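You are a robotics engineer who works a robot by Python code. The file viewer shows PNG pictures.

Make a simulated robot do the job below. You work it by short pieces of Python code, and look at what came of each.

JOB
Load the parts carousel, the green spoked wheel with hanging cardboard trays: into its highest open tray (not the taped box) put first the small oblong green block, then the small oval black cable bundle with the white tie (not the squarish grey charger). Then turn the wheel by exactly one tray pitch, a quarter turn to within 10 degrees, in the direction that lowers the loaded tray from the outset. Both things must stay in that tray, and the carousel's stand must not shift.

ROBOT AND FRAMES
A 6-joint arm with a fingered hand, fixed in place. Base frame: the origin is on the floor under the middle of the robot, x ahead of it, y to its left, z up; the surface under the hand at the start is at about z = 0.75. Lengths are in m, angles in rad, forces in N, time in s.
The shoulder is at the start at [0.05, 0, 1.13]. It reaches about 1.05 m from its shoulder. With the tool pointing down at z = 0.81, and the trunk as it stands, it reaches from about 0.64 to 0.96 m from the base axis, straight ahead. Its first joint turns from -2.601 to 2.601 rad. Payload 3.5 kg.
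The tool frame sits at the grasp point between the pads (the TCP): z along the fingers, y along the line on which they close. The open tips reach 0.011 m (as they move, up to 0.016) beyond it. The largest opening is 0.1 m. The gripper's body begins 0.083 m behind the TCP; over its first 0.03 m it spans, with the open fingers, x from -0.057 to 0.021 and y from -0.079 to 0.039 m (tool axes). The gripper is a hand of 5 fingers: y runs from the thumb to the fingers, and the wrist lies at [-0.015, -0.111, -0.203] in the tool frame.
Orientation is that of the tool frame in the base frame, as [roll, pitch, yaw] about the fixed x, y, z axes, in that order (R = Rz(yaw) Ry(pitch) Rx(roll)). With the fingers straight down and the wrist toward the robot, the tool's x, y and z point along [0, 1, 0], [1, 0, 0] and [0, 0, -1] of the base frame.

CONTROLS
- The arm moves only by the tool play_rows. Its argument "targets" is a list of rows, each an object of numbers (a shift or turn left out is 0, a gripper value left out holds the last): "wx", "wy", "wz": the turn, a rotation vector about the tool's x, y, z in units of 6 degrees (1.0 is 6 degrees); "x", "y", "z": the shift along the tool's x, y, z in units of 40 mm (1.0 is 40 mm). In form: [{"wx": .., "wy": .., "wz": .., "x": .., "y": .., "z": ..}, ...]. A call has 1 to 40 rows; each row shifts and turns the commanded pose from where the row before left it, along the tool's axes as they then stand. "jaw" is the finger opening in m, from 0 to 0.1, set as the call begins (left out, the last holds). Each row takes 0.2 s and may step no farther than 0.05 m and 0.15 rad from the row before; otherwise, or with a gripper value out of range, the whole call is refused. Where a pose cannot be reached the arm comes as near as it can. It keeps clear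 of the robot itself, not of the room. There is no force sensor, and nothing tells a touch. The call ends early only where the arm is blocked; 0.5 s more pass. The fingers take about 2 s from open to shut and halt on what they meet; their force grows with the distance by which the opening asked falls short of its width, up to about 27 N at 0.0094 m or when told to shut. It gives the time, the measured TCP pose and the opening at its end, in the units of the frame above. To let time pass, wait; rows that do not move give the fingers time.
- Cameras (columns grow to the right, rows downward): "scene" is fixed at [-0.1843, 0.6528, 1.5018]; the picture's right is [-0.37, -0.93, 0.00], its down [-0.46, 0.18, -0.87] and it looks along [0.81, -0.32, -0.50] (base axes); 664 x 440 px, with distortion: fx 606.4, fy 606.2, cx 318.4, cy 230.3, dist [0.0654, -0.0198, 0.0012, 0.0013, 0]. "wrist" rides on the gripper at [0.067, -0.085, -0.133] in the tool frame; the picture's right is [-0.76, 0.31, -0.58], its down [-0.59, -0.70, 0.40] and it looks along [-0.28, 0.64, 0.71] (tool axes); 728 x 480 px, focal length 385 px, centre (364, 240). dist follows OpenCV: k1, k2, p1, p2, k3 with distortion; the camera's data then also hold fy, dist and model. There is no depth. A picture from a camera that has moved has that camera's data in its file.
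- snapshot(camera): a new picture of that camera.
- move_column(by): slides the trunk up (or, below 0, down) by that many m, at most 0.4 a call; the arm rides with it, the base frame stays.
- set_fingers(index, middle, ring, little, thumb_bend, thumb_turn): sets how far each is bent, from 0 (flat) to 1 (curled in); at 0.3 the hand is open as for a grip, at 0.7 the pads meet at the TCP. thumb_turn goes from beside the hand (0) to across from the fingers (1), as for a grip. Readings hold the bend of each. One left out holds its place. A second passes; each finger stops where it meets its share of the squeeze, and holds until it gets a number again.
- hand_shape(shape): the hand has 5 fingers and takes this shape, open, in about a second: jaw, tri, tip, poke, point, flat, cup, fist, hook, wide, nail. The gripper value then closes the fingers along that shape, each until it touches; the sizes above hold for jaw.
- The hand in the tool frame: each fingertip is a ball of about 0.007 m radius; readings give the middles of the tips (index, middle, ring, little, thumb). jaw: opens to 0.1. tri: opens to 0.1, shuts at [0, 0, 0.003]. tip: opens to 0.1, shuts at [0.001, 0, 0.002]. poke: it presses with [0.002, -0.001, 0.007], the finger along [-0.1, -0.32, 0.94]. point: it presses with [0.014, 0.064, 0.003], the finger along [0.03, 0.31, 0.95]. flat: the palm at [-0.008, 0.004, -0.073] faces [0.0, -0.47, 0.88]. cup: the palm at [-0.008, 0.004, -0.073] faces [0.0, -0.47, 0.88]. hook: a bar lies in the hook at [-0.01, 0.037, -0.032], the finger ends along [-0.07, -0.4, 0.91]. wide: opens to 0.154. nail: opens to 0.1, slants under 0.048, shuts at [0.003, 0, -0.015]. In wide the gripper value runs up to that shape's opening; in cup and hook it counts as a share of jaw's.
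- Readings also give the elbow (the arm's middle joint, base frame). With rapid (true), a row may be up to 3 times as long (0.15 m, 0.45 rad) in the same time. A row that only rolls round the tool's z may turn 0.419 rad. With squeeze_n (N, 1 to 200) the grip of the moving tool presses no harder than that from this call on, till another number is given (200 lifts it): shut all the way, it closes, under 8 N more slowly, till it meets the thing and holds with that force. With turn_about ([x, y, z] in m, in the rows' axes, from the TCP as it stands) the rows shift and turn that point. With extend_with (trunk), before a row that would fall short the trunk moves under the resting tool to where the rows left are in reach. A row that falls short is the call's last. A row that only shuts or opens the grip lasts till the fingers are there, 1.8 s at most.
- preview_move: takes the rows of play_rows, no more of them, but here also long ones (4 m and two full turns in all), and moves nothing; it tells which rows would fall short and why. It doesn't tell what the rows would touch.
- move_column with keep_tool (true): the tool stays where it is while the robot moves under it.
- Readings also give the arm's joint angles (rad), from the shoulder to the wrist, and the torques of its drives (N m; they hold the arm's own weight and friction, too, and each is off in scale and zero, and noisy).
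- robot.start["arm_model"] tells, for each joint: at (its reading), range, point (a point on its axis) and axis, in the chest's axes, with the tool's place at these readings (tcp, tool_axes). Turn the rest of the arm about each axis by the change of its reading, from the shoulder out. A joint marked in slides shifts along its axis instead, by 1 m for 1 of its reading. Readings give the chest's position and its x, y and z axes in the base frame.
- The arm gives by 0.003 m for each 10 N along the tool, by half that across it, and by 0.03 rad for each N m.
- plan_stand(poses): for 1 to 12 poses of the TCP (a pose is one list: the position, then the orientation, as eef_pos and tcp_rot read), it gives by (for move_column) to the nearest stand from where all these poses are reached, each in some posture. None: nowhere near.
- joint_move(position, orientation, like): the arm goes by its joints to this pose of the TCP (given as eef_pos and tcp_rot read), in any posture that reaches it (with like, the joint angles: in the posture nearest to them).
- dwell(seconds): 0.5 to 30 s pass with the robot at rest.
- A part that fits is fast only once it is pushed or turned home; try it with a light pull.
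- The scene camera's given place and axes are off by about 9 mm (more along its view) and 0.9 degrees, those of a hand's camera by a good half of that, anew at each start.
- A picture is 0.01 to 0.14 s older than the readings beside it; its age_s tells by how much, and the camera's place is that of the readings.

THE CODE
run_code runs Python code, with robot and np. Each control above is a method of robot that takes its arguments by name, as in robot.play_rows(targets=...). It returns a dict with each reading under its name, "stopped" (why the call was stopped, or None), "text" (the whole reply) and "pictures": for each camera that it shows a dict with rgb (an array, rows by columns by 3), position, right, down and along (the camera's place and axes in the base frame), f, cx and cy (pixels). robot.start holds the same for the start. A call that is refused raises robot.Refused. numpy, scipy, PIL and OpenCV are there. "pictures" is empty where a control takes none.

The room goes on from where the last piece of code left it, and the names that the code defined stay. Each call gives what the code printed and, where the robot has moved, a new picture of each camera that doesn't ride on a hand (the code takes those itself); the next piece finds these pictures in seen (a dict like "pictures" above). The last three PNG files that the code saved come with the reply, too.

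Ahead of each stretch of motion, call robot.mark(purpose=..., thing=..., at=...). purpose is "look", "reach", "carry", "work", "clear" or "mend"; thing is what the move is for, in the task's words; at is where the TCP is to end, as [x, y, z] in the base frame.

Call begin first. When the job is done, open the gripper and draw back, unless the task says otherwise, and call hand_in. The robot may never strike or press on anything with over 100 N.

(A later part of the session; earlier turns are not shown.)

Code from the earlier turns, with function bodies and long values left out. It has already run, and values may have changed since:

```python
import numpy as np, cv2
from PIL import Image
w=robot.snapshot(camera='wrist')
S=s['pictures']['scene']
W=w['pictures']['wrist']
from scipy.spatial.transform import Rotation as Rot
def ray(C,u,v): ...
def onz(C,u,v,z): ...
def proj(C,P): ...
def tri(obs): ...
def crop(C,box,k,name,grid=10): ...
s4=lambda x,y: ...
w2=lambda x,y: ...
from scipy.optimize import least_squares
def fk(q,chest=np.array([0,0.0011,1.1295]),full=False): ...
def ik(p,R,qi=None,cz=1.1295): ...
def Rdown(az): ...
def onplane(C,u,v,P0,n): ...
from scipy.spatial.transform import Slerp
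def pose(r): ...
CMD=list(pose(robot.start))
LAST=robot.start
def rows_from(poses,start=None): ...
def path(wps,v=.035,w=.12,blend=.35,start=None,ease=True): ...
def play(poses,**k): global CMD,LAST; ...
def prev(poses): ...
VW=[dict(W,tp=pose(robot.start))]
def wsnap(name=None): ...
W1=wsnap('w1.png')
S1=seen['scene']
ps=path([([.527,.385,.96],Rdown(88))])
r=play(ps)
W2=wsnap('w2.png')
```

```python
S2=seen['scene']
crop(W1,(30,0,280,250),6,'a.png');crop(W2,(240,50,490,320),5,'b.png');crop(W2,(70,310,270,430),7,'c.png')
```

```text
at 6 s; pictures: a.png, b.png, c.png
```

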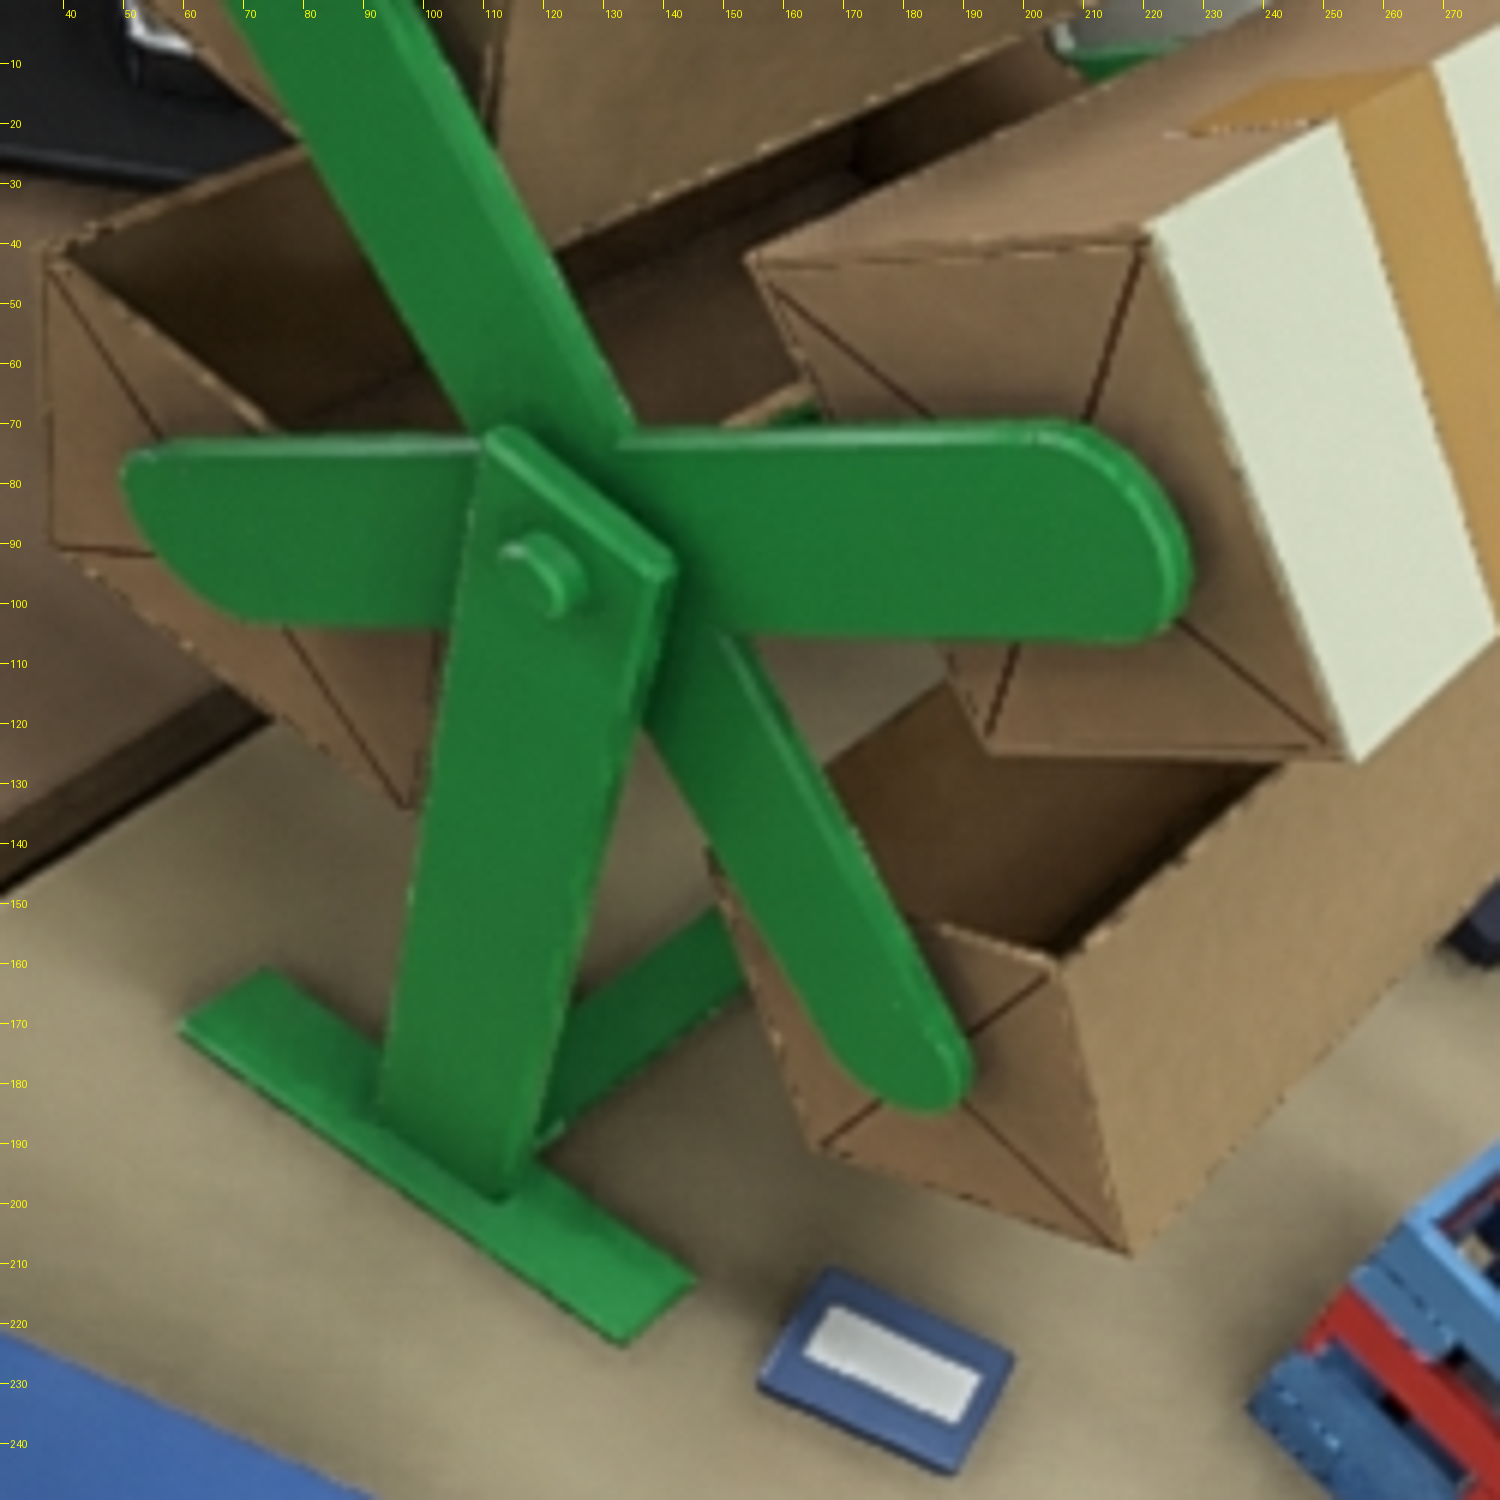

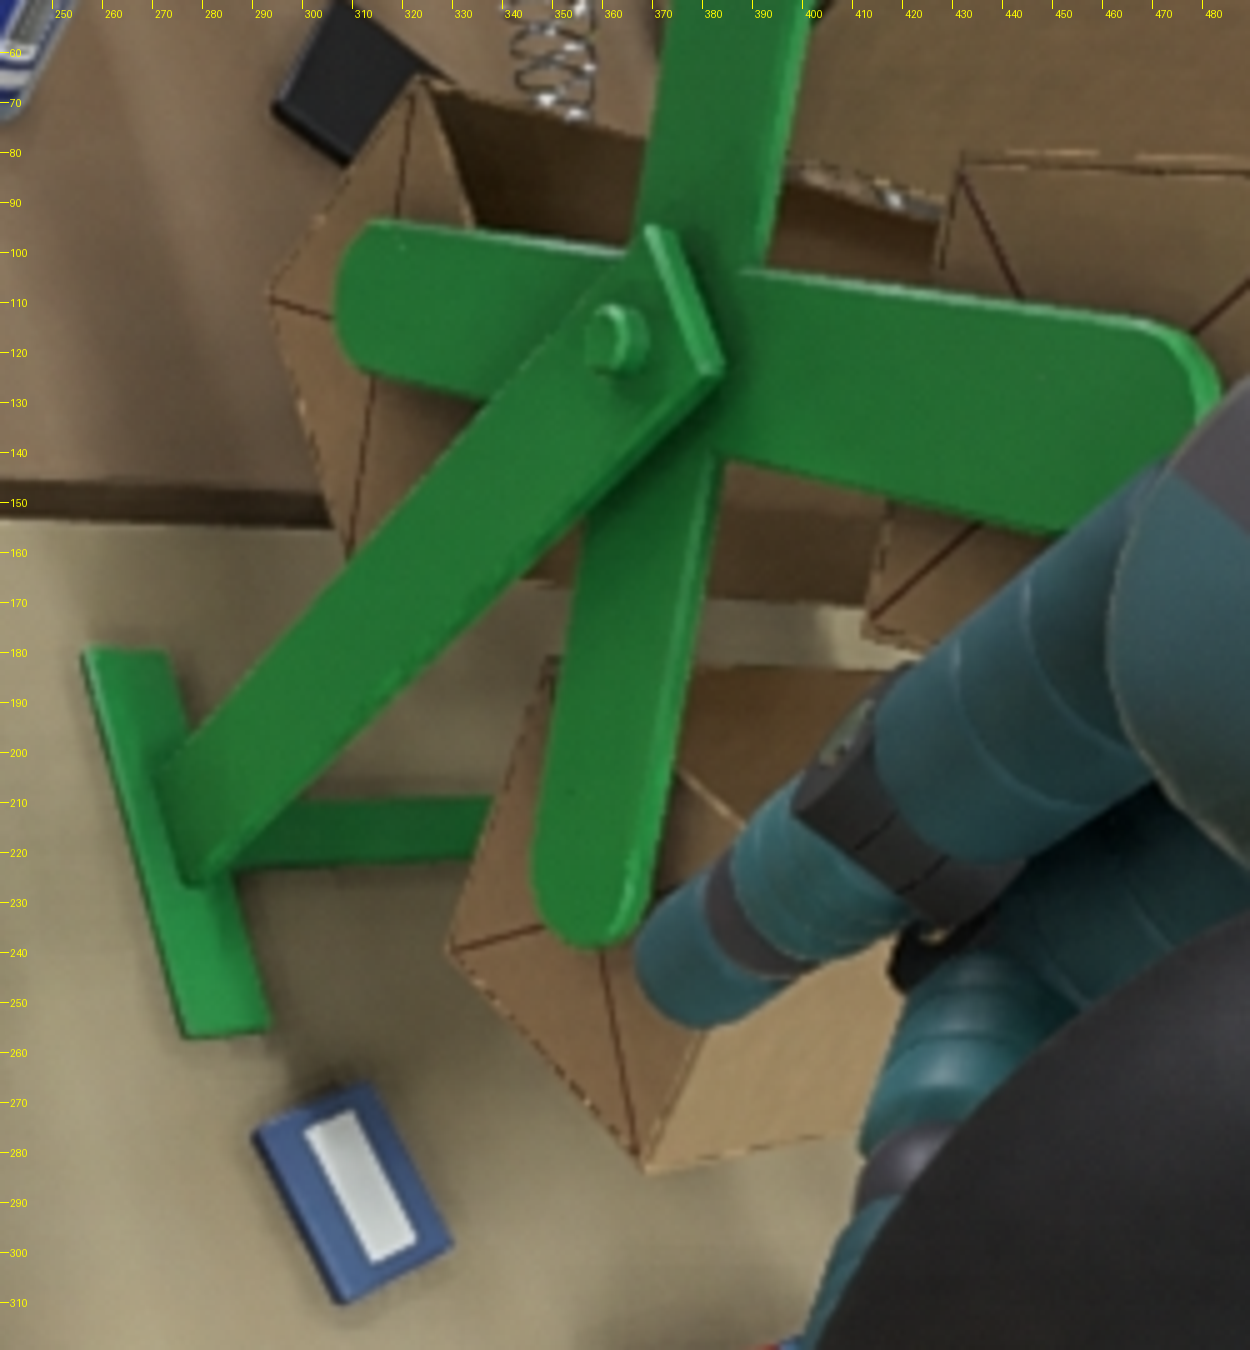

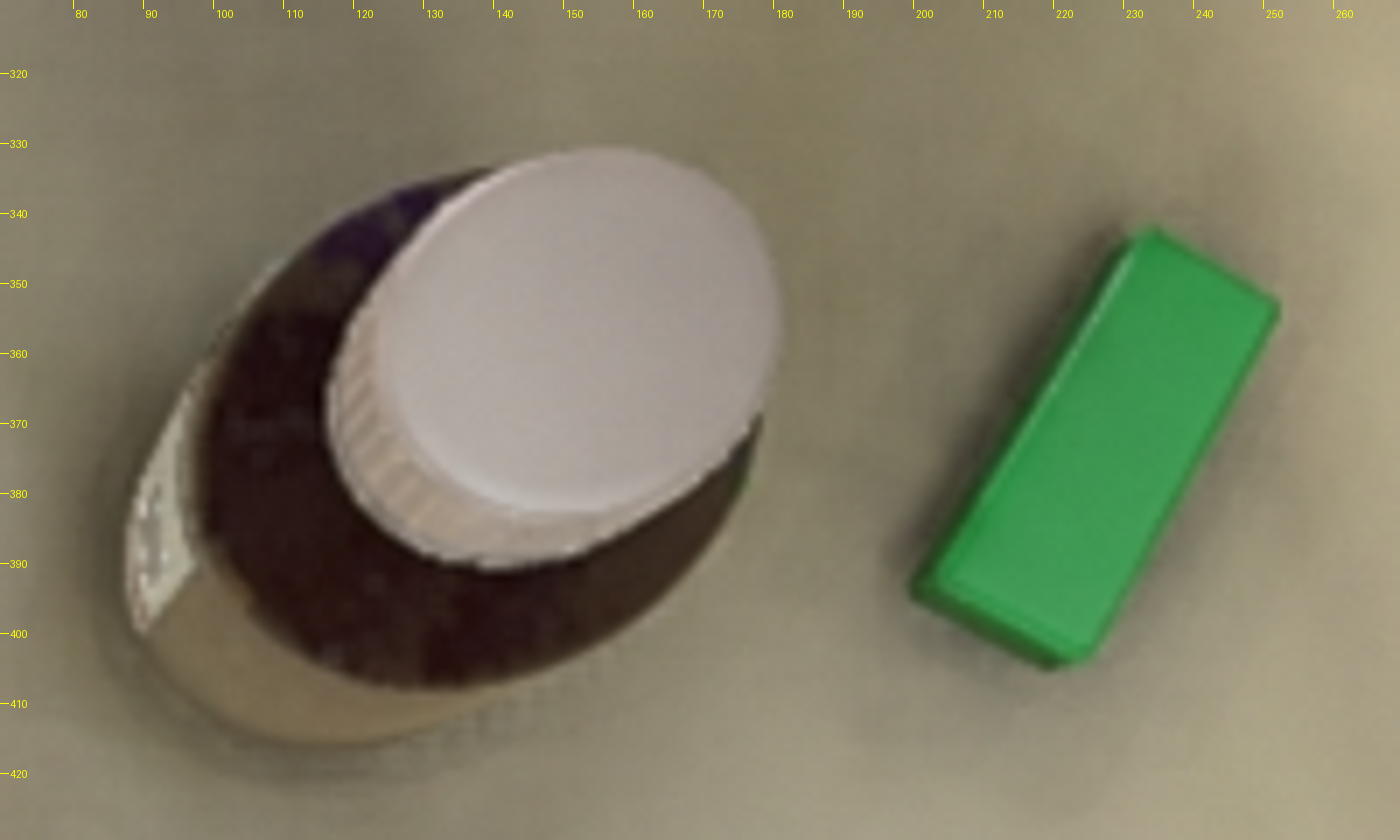

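```python
crop(W1,(50,270,250,480),6,'a.png');crop(S2,(260,140,440,320),7,'b.png');crop(S1,(300,100,480,250),7,'c.png')
for C in (S1,S2): pass
for Cw,Cs in ((W1,S1),(W2,S2)):
    p,R=Cw['tp'];T=np.array(Cw['tips']);print(proj(Cs,p+T@R.T),proj(Cw,p+T@R.T))
```

```text
[[321.5191 207.6918]
 [357.6476 190.5668]
 [363.873  181.0974]
 [365.7809 173.8345]
 [374.3193 218.0368]] [[389.3046 246.9413]
 [427.9038 326.9677]
 [474.1655 351.9103]
 [508.7664 358.8064]
 [330.9799 404.7   ]]
[[283.795  296.5032]
 [315.1003 267.3985]
 [314.1181 256.7073]
 [311.9743 249.5691]
 [335.6782 285.3116]] [[385.0717 251.0665]
 [423.4419 333.7106]
 [470.4106 359.1709]
 [505.5245 366.2284]
 [325.0644 413.0749]]
at 6 s; pictures: a.png, b.png, c.png
```

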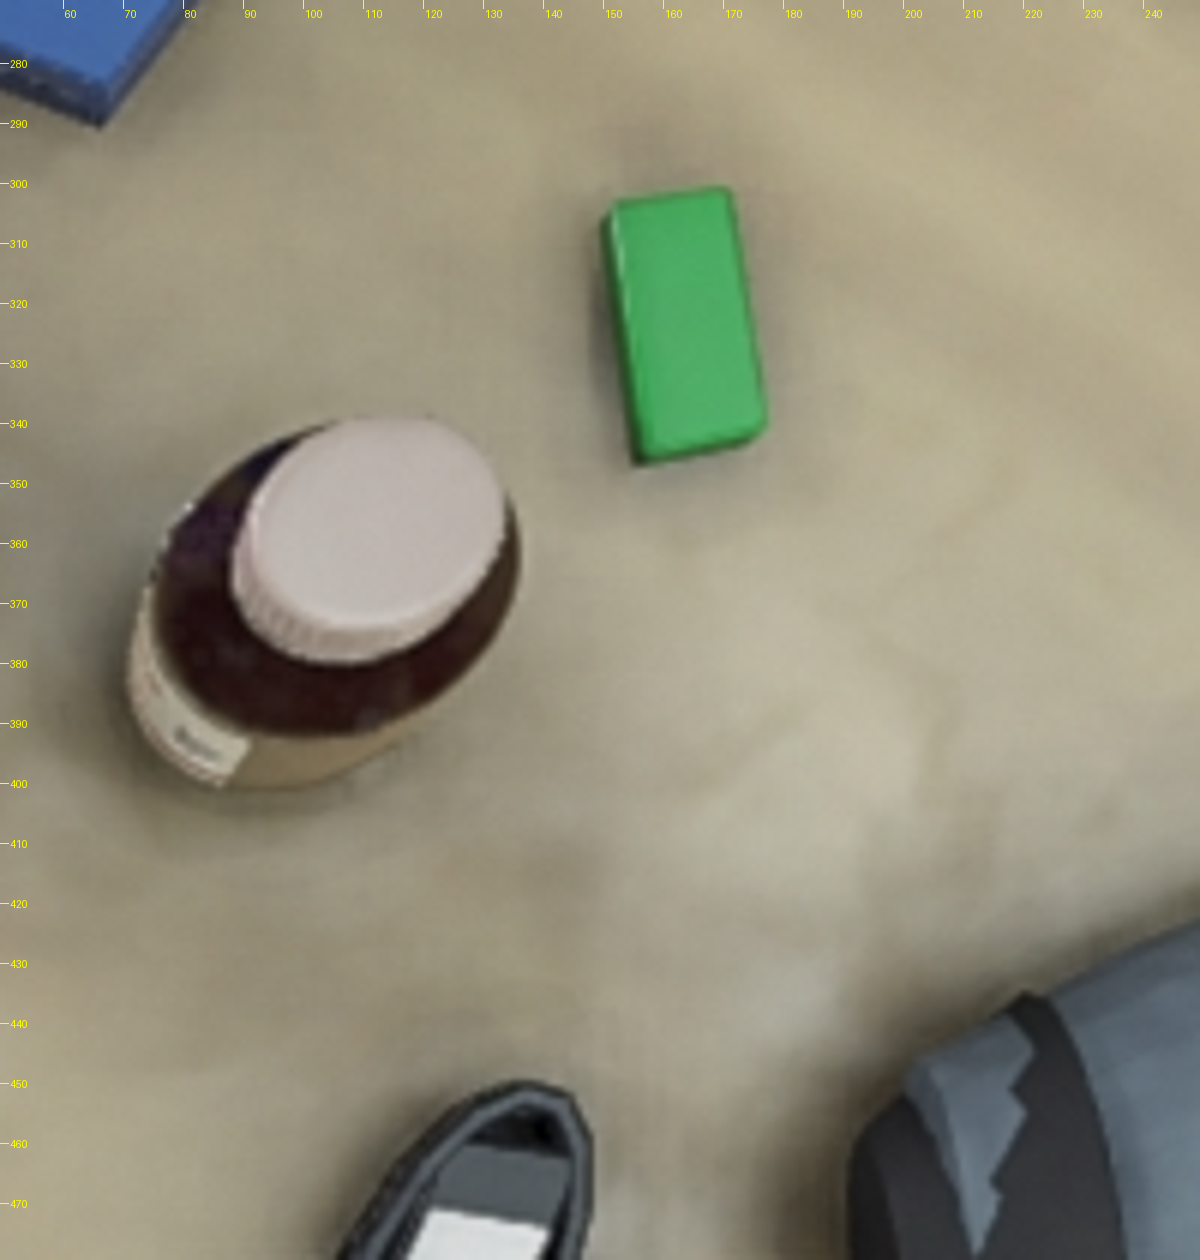

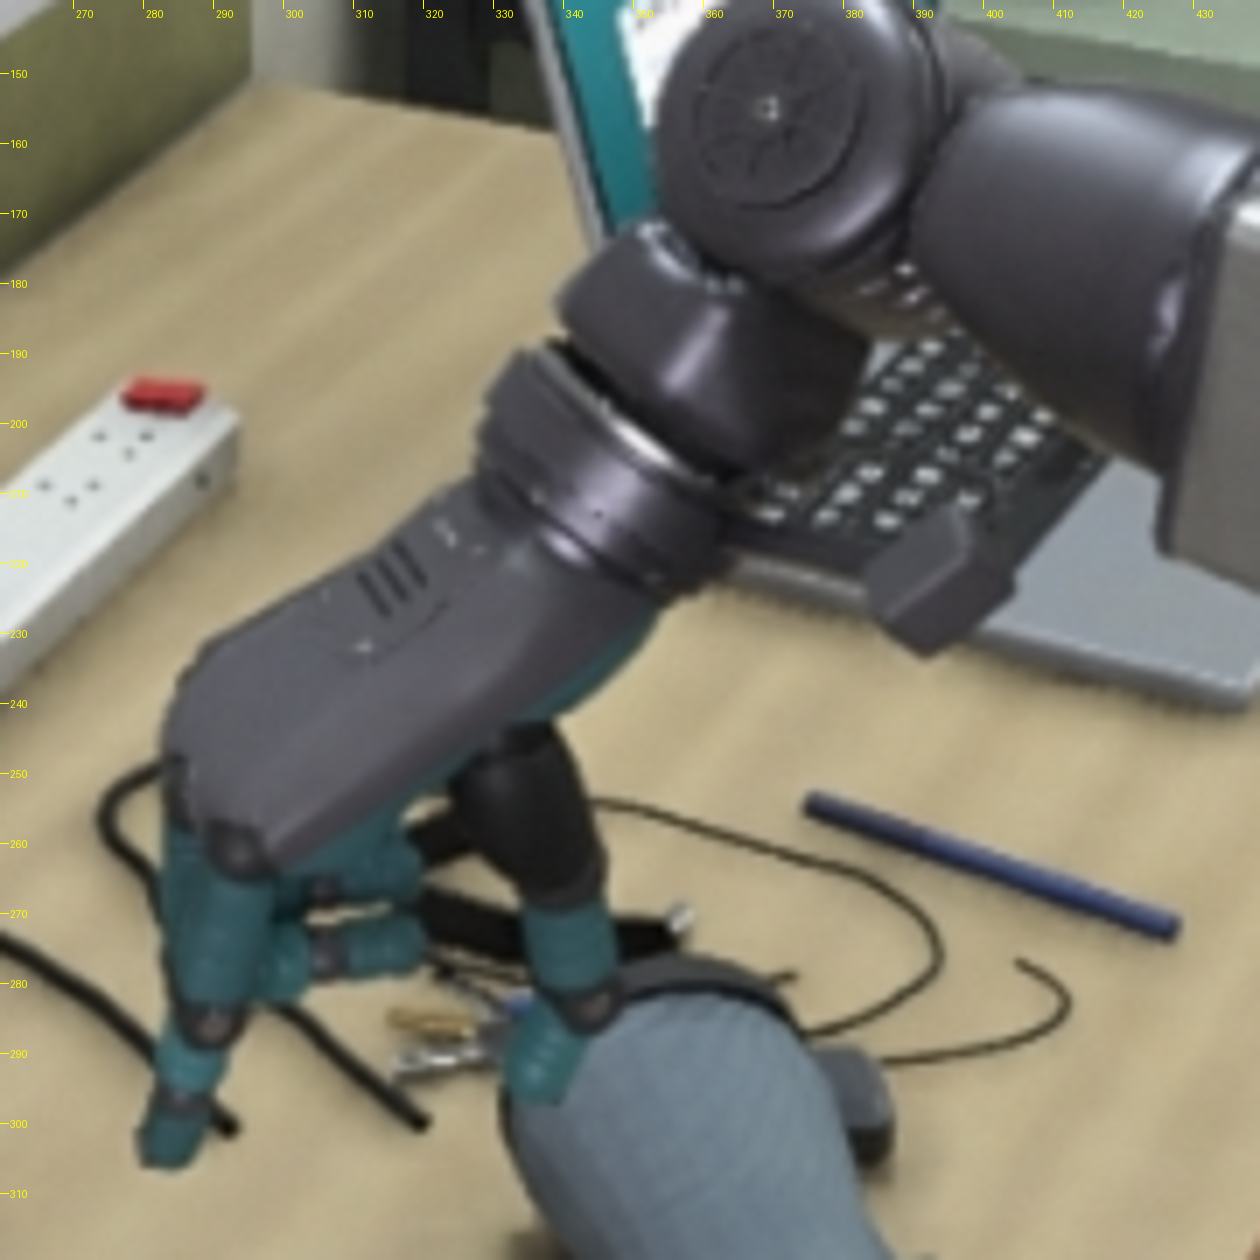

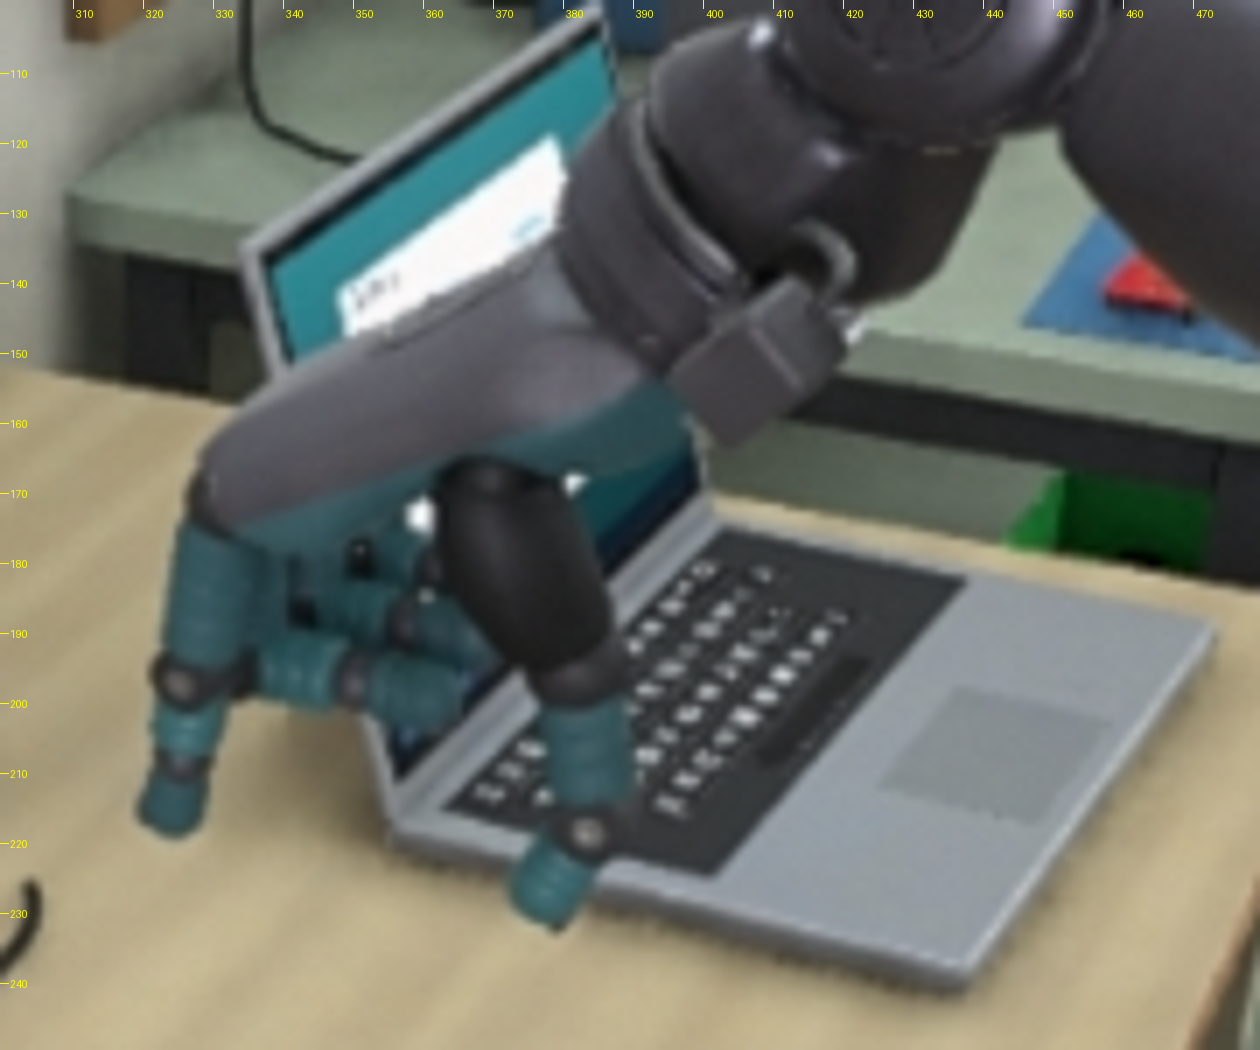

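```python
def camR(C): return np.stack([C['right'],C['down'],C['along']],1)
for C in VW:
    p,R=C['tp'];print(R.T@(C['position']-p),Rot.from_matrix(R.T@camR(C)).as_rotvec())
cp=lambda x0,y0,k:(lambda x,y:(x/k+x0-.5,y/k+y0-.5))
a1=cp(30,0,6);a2=cp(240,50,5);c2=cp(70,310,7);b1=cp(50,270,6);sa=cp(30,230,6);sb=cp(250,340,8);sc=cp(260,140,7);sd=cp(300,100,7)
CAMS={'S':S,'W0':VW[0],'W1':W1,'W2':W2}
OBS={
'pen a':{'S':sc(808,802),'W0':w2(701,552)},'pen b':{'S':sc(1178,929),'W0':w2(725,693)},
'c1':{'S':sc(236,1132),'W0':w2(416,482),'W1':w2(729,664)},'c2':{'S':sc(425,1126),'W0':w2(464,538),'W1':w2(736,747)},
'c2f':{'S':s4(1218,105),'W0':w2(678,363)},'c1f':{'S':sa(922,118),'W0':w2(425,162)},
'switch':{'S':sc(164,392),'W0':w2(720,273)},
'gm':{'S':sa(1243,345),'W0':w2(146,361),'W1':w2(652,412)},
'bm':{'W0':w2(68,290),'W1':w2(645,337)},'rm':{'W0':w2(147,313),'W1':w2(676,383)},
'blkFL':{'S':sb(335,452),'W1':b1(612,203),'W2':c2(1148,226)},
'blkFR':{'S':sb(305,388),'W1':b1(731,185),'W2':c2(1283,305)},
'blkNR':{'S':sb(505,342),'W0':w2(84,741),'W1':b1(769,431),'W2':c2(1088,661)},
'blkNL':{'S':sb(535,404),'W0':w2(53,773),'W1':b1(645,459),'W2':c2(930,580)},
'cap':{'S':sb(708,176),'W1':b1(378,521),'W2':c2(578,332)},
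'lab1':{'S':sa(1216,944),'W1':a1(980,1377),'W2':a2(417,1243)},
'lab2':{'S':sa(1261,949),'W1':a1(958,1424),'W2':a2(372,1264)},
'lab3':{'S':sa(1229,1027),'W1':a1(802,1353),'W2':a2(305,1130)},
'lab4':{'S':sa(1181,1022),'W1':a1(829,1303),'W2':a2(352,1109)},
'ft1':{'W1':a1(179,1022),'W2':a2(85,650)},'ft2':{'W1':a1(268,966),'W2':a2(166,651)},
'ft3':{'S':sa(1177,1092),'W1':a1(697,1279),'W2':a2(271,1027)},'ft4':{'S':sa(1229,1119),'W1':a1(624,1343),'W2':a2(187,1036)},
'axle':{'S':sa(1078,738),'W1':a1(533,583),'W2':a2(601,346)},
'postTL':{'S':sa(1036,724),'W1':a1(484,440),'W2':a2(644,230)},'postTR':{'S':sa(1094,672),'W1':a1(660,580),'W2':a2(706,376)},
'tLLtop':{'S':sa(792,1068),'W1':a1(45,258),'W2':a2(416,78)},'tLLbot':{'S':sa(820,1256),'W1':a1(52,546),'W2':a2(268,298)},
'tLRbot':{'S':sa(1168,903),'W1':a1(815,1150),'W2':a2(446,951)},'tLRr':{'S':sa(1273,686),'W1':a1(1133,1257),'W2':a2(645,1172)},
'tLRtop':{'S':sa(1197,598),'W1':a1(1058,964)},
'bxA':{'S':sa(1025,530),'W1':a1(745,259),'W2':a2(960,160)},'bxB':{'S':sa(1110,282),'W1':a1(1145,232),'W2':w2(1033,167)},
'bxC':{'S':sa(1224,326),'W1':a1(1355,762)},'bxD':{'W1':a1(988,752),'W2':a2(863,630)},'bxE':{'S':sa(500,90),'W2':w2(1250,252)},
'TnR':{'S':sa(917,514),'W2':w2(882,22)},'TfR':{'S':sa(296,296),'W2':w2(1125,147)},'TfL':{'S':sa(78,434),'W2':w2(1069,43)},
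'blue1':{'S':sb(110,646),'W1':w2(186,501),'W2':w2(456,504)},'blue2':{'S':sb(302,690),'W1':b1(106,92),'W2':w2(362,536)},
'tie1':{'S':sb(1064,352),'W1':b1(551,1226)},'tie2':{'S':sb(1053,414),'W1':b1(431,1208)},
}
def adj(C,e):
    R=camR(C);R2=R@Rot.from_rotvec(e[3:]).as_matrix();D=dict(C);D['position']=C['position']+R@e[:3];D['right'],D['down'],D['along']=R2.T;return D
MOUNT=(VW[0]['tp'][1].T@(VW[0]['position']-VW[0]['tp'][0]),VW[0]['tp'][1].T@camR(VW[0]))
def tcp_of(C):
    R=camR(C)@MOUNT[1].T;return C['position']-R@MOUNT[0],R
TIPS=[]  # (camera, known point, pixel, sigma)
def tipw(C,i): p,R=tcp_of(C);return p+R@np.array(C['tips'][i])
VW[0]['tips']=robot.start['fingertips']
hp=cp(340,0,6)
TIPS=[('S',tipw(W2,0),sc(168,1138),1),('S',tipw(W2,4),sc(538,1073),1),('S',tipw(W1,0),sd(172,805),1),('S',tipw(W1,4),sd(545,895),1),('S',tipw(VW[0],4),hp(411,893),1.5),('S',tipw(VW[0],0),hp(182,715),1.5),
('W2',tipw(W2,0),a2(700,962),2.5)]
def BA(verbose=True):
    names=list(OBS);X0=np.array([tri([(CAMS[c],*uv) for c,uv in OBS[n].items()])[0] for n in names])
    wn=[c for c in CAMS if c!='S']
    def cams(x):
        d={'S':adj(S,x[:6])}
        for i,c in enumerate(wn): d[c]=adj(adj(CAMS[c],x[12+6*i:18+6*i]),x[6:12])
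        return d
    n0=12+6*len(wn)
    per={c:([i for i,n in enumerate(names) if c in OBS[n]],np.array([OBS[n][c] for n in names if c in OBS[n]])) for c in CAMS}
    def f(x):
        cs=cams(x);X=x[n0:].reshape(-1,3);r=[x[:3]/.007,x[3:6]/.012,x[6:9]/.004,x[9:12]/.007,(x[12:n0].reshape(-1,6)/np.array([.0005]*3+[.0015]*3)).ravel()]
        for c,(ii,uv) in per.items():
            if len(ii): r.append(((proj(cs[c],X[ii])-uv)/.6).ravel())
        for c,P,uv,sg in TIPS: r.append((proj(cs[c],P)[0]-uv)/sg)
        return np.concatenate(r)
    r=least_squares(f,np.r_[np.zeros(n0),X0.ravel()],loss='soft_l1',x_scale=.001)
    cs=cams(r.x);X=dict(zip(names,r.x[n0:].reshape(-1,3)))
    print('scene',r.x[:6],'wrist',r.x[6:12],'cost',r.cost);print(r.x[12:n0].reshape(-1,6))
    if verbose:
        for n in names: print(n,X[n],{c:round(float(np.linalg.norm(proj(cs[c],X[n])[0]-uv)),1) for c,uv in OBS[n].items()})
        for c,P,uv,sg in TIPS: print(c,proj(cs[c],P)[0]-uv)
    return cs,X,r.x
CS,X,xe=BA()
```

```text
[ 0.0657 -0.0864 -0.1326] [-0.6585  0.7935  2.4255]
[ 0.0679 -0.0879 -0.1329] [-0.6546  0.7918  2.4215]
[ 0.0671 -0.0848 -0.1327] [-0.6588  0.7971  2.4213]
scene [-0.0017 -0.0066 -0.0025  0.0036 -0.0021 -0.0217] wrist [ 0.0029  0.0018  0.0101 -0.0034 -0.0007 -0.0019] cost 29.161800541501613
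[[-0.0001 -0.     -0.0003  0.0003 -0.0016 -0.0007]
 [ 0.0003  0.0002  0.0003 -0.0002  0.0012  0.0001]
 [-0.0001 -0.0002  0.0001 -0.0002  0.0001  0.0005]]
pen a [0.8999 0.0797 0.7557] {'S': 0.3, 'W0': 0.2}
pen b [0.7899 0.0035 0.7565] {'S': 0.4, 'W0': 0.3}
c1 [0.7927 0.3218 0.7531] {'S': 0.5, 'W0': 0.1, 'W1': 0.2}
c2 [0.776  0.267  0.7528] {'S': 0.1, 'W0': 0.2, 'W1': 0.1}
c2f [1.0816 0.1914 0.7563] {'S': 0.5, 'W0': 0.4}
c1f [1.0787 0.4988 0.7514] {'S': 0.1, 'W0': 0.1}
switch [1.2075 0.2074 0.7862] {'S': 0.0, 'W0': 0.0}
gm [0.6905 0.4609 0.8883] {'S': 0.3, 'W0': 0.5, 'W1': 0.5}
bm [0.6942 0.5038 0.899 ] {'W0': 0.1, 'W1': 0.1}
rm [0.7116 0.4776 0.8917] {'W0': 0.2, 'W1': 0.4}
blkFL [0.5276 0.4154 0.7647] {'S': 0.2, 'W1': 0.1, 'W2': 0.1}
blkFR [0.5467 0.415  0.7646] {'S': 0.2, 'W1': 0.0, 'W2': 0.1}
blkNR [0.5445 0.3709 0.7657] {'S': 0.1, 'W0': 0.2, 'W1': 0.6, 'W2': 0.4}
blkNL [0.5254 0.3714 0.7652] {'S': 0.1, 'W0': 0.4, 'W1': 0.8, 'W2': 0.2}
cap [0.4754 0.356  0.8652] {'S': 0.1, 'W1': 0.2, 'W2': 0.1}
lab1 [0.5886 0.5004 0.757 ] {'S': 0.7, 'W1': 0.4, 'W2': 0.2}
lab2 [0.5812 0.4896 0.7588] {'S': 0.3, 'W1': 0.2, 'W2': 0.3}
lab3 [0.5557 0.5063 0.7598] {'S': 0.5, 'W1': 0.2, 'W2': 0.3}
lab4 [0.5631 0.5177 0.7582] {'S': 0.2, 'W1': 0.3, 'W2': 0.4}
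ft1 [0.4682 0.5823 0.7507] {'W1': 0.1, 'W2': 0.1}
ft2 [0.482  0.5926 0.7541] {'W1': 0.1, 'W2': 0.1}
ft3 [0.5409 0.5247 0.7563] {'S': 0.5, 'W1': 0.2, 'W2': 0.1}
ft4 [0.527  0.5129 0.7547] {'S': 0.1, 'W1': 0.1, 'W2': 0.1}
axle [0.4999 0.5483 0.9195] {'S': 0.6, 'W1': 0.1, 'W2': 0.5}
postTL [0.4947 0.5592 0.932 ] {'S': 0.2, 'W1': 0.6, 'W2': 0.5}
postTR [0.5123 0.5419 0.9311] {'S': 1.1, 'W1': 0.1, 'W2': 0.4}
tLLtop [0.456  0.6254 0.8826] {'S': 0.4, 'W1': 0.5, 'W2': 0.9}
tLLbot [0.456  0.6254 0.8224] {'S': 0.1, 'W1': 0.3, 'W2': 0.3}
tLRbot [0.5498 0.521  0.8149] {'S': 0.1, 'W1': 0.4, 'W2': 0.3}
tLRr [0.5866 0.4813 0.8482] {'S': 0.0, 'W1': 0.1, 'W2': 0.1}
tLRtop [0.5642 0.5048 0.9018] {'S': 0.3, 'W1': 0.2}
bxA [0.518  0.5564 0.9729] {'S': 2.0, 'W1': 0.9, 'W2': 1.4}
bxB [0.545  0.5246 1.0193] {'S': 0.9, 'W1': 0.1, 'W2': 0.2}
bxC [0.579  0.4904 0.9747] {'S': 0.1, 'W1': 0.0}
bxD [0.5488 0.5188 0.9322] {'W1': 0.2, 'W2': 0.2}
bxE [0.6858 0.6518 1.0193] {'S': 1.3, 'W2': 0.3}
TnR [0.4957 0.5806 0.9986] {'S': 0.2, 'W2': 0.1}
TfR [0.6343 0.7061 0.9979] {'S': 0.3, 'W2': 0.2}
TfL [0.5915 0.7541 0.9982] {'S': 0.4, 'W2': 0.2}
blue1 [0.4832 0.4766 0.7759] {'S': 0.1, 'W1': 0.3, 'W2': 0.3}
blue2 [0.4601 0.4439 0.7744] {'S': 0.6, 'W1': 0.5, 'W2': 0.7}
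tie1 [0.4929 0.2641 0.7745] {'S': 0.2, 'W1': 0.1}
tie2 [0.4794 0.2727 0.7721] {'S': 0.1, 'W1': 0.1}
S [0.084  0.6961]
S [-0.71   -0.1731]
S [0.2858 0.9003]
S [-0.2534 -0.5033]
S [ 0.524  -1.4712]
S [-0.3016  0.729 ]
W2 [ 0.6753 -0.5738]
at 6 s; pictures: none, as the robot has not moved
```

```python
print(tcp_of(W2)[0]-CMD[0],Rot.from_matrix(tcp_of(W2)[1]@CMD[1].T).as_rotvec())
Sc=CS['S'];ew=xe[6:12]
blk=np.mean([X[k] for k in('blkFL','blkFR','blkNR','blkNL')],0);print(blk)
ps=path([([blk[0],blk[1],.86],Rdown(87)),([blk[0],blk[1],.797],Rdown(87))],v=.03)
r=play(ps,jaw=.066);print(r['fingertips'])
W3=wsnap('w3.png');print(tcp_of(W3)[0],Rot.from_matrix(tcp_of(W3)[1]@CMD[1].T).as_rotvec())
print(proj(adj(W3,ew),[X[k] for k in('blkFL','blkFR','blkNR','blkNL')]))
crop(robot.snapshot(camera='scene')['pictures']['scene'],(220,240,440,440),5,'a.png')
```

```text
[-0.0002 -0.      0.0015] [ 0.0011 -0.003  -0.0033]
[0.5361 0.3932 0.7651]
t 8.1 stopped None pos [0.5386 0.3917 0.797 ] err [ 0.0025 -0.0015  0.    ] [-0.001 -0.001  0.001] open 0.0677 q [-0.51, 1.347, 0.0, 0.105, 0.627, -1.059, -1.243] chest [0.0001, 0.0013, 1.1295]
[[0.0001, 0.04, 0.003], [-0.0092, -0.0119, -0.0319], [-0.0228, -0.0173, -0.0411], [-0.033, -0.0151, -0.0493], [-0.0005, -0.0408, 0.004]]
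[0.5352 0.3934 0.7982] [ 0.0018 -0.0015  0.004 ]
[[319.5098 281.6698]
 [348.8164 301.4383]
 [317.0373 381.1432]
 [280.7417 360.8056]]
at 8 s; pictures: scene, w3.png, a.png
```

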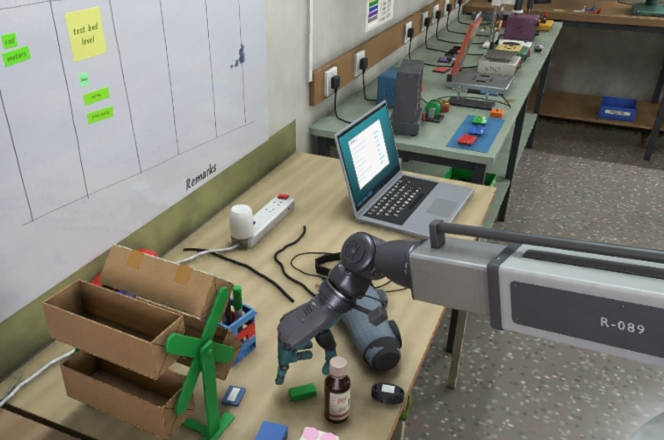

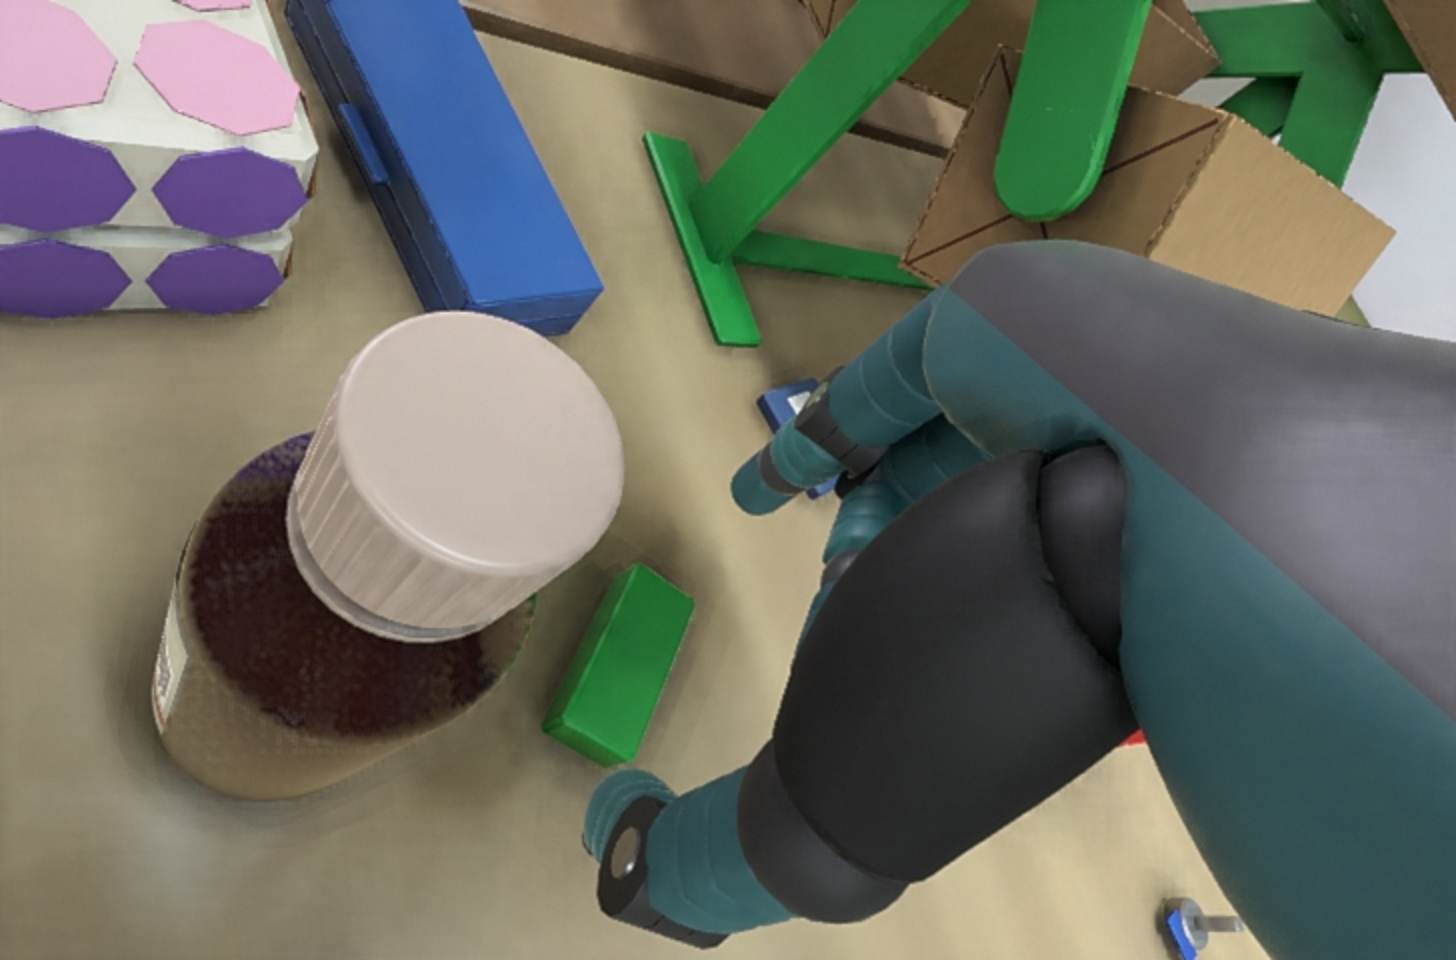

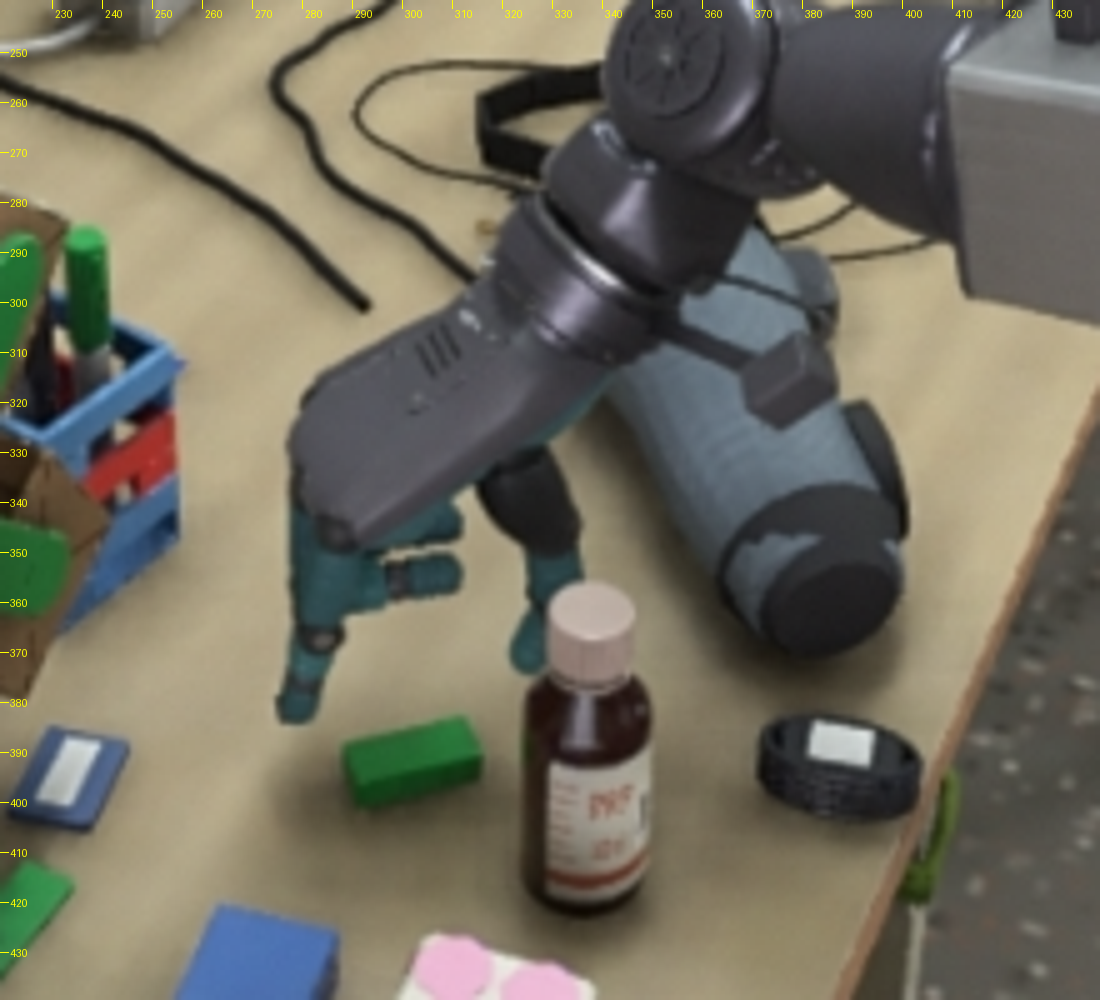

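```python
g=np.array([blk[0]-.0005,blk[1],.7640])
r=play(path([(g,Rdown(87))],v=.02))
r=play([tuple(CMD)],jaw=0.0,squeeze_n=8);print(r['fingertips'],r['bend'])
W4=wsnap('w4.png');print(tcp_of(W4)[0])
```

```text
t 9.1 stopped None pos [0.5358 0.3935 0.7637] err [ 0.0002  0.0003 -0.0003] [-0.001 -0.001  0.001] open 0.0677 q [-0.511, 1.293, 0.0, 0.113, 0.646, -1.016, -1.279] chest [0.0001, 0.0013, 1.1295]
t 11.0 stopped None pos [0.5357 0.3934 0.764 ] err [0.0001 0.0002 0.    ] [-0.001 -0.001  0.001] open 0.0407 q [-0.511, 1.293, 0.0, 0.113, 0.644, -1.016, -1.279] chest [0.0001, 0.0013, 1.1295]
[[0.0, 0.024, 0.004], [-0.0086, -0.0149, -0.0376], [-0.023, -0.0177, -0.046], [-0.0317, -0.0177, -0.0541], [0.0002, -0.0303, 0.0024]] [0.56, 0.95, 0.97, 1.0, 0.53, 1.0]
[0.5347 0.3929 0.7649]
at 11 s; pictures: scene, w4.png
```

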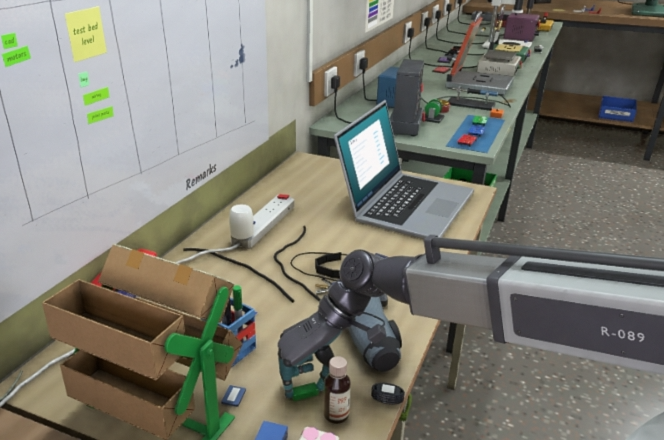

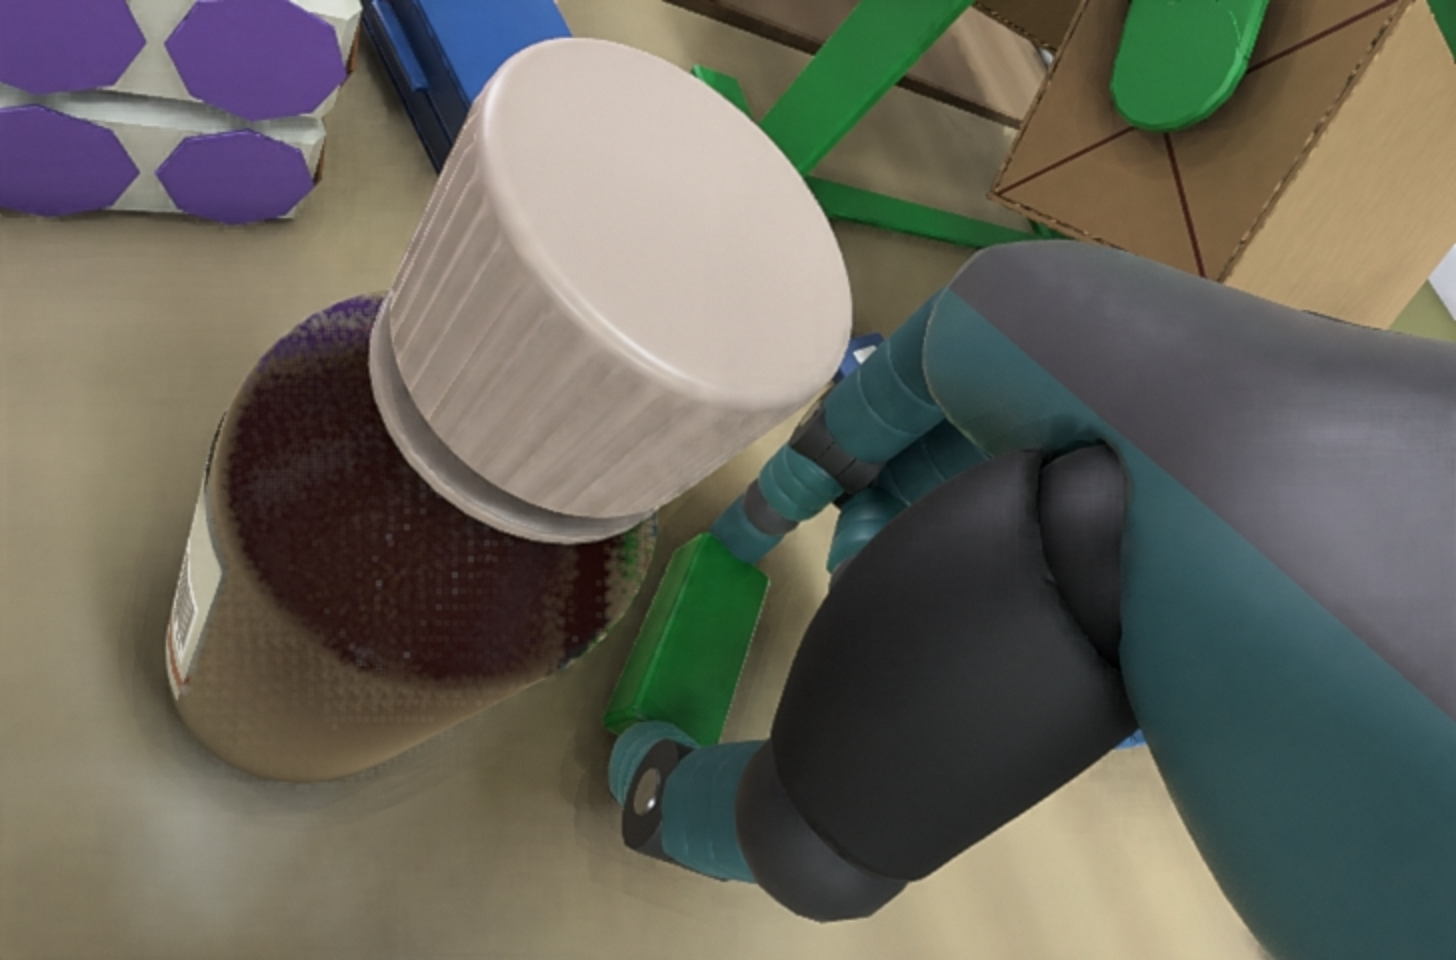

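```python
az=np.radians(42.1);A=np.array([np.cos(az),np.sin(az),0]);U=np.array([-np.sin(az),np.cos(az),0])
TC=(X['TnR']+X['TfL'])/2;print(TC)
def lean(R,deg,ax='y'): return R@Rot.from_euler(ax,deg,degrees=True).as_matrix()
Rp=lean(Rdown(42.1),-9);print('hand back dir',-Rp[:,2]@U)
pb=TC+A*.04;pb[2]=.969
robot.mark(purpose='carry',thing='green block',at=pb.tolist())
ps=path([([g[0],g[1],.87],Rdown(87)),([.53,.41,1.075],Rdown(70)),([pb[0]-.01,pb[1]-.04,1.085],Rp),([pb[0],pb[1],1.035],Rp)],v=.04,blend=.45);prev(ps)
print(np.array([p for p,R in ps]).round(3))
r=play(ps);print(r['fingertips'])
W5=wsnap('w5.png');print(tcp_of(W5)[0])
S5=robot.snapshot(camera='scene')['pictures']['scene'];crop(S5,(20,130,280,400),5,'a.png')
```

```text
[0.5436 0.6674 0.9984]
hand back dir 0.1564344650402309
every row is in reach
fingertips at the last pose, as now bent (base frame): [[0.594, 0.708, 1.032], [0.567, 0.68, 1.075], [0.573, 0.669, 1.085], [0.578, 0.663, 1.095], [0.553, 0.672, 1.033]]
[[0.536 0.393 0.781]
 [0.536 0.393 0.814]
 [0.535 0.394 0.852]
 [0.535 0.395 0.89 ]
 [0.534 0.398 0.928]
 [0.533 0.401 0.966]
 [0.532 0.405 1.003]
 [0.532 0.416 1.033]
 [0.534 0.434 1.056]
 [0.537 0.459 1.071]
 [0.541 0.492 1.078]
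 [0.546 0.529 1.08 ]
 [0.551 0.567 1.081]
 [0.557 0.605 1.083]
 [0.562 0.642 1.082]
 [0.567 0.671 1.064]
 [0.572 0.687 1.044]
 [0.573 0.694 1.035]]
t 15.1 stopped None pos [0.5742 0.6926 1.0349] err [ 0.0009 -0.0016 -0.0001] [-0.002  0.003 -0.009] open 0.04 q [-0.967, 1.714, 0.0, 0.29, -0.293, -1.119, 0.236] chest [-0.0003, 0.0022, 1.1302]
[[0.0, 0.024, 0.004], [-0.0082, -0.0159, -0.0484], [-0.023, -0.0199, -0.0551], [-0.0319, -0.0175, -0.0633], [0.0002, -0.0303, 0.0024]]
[0.5744 0.6935 1.0359]
at 15 s; pictures: scene, w5.png, a.png
```

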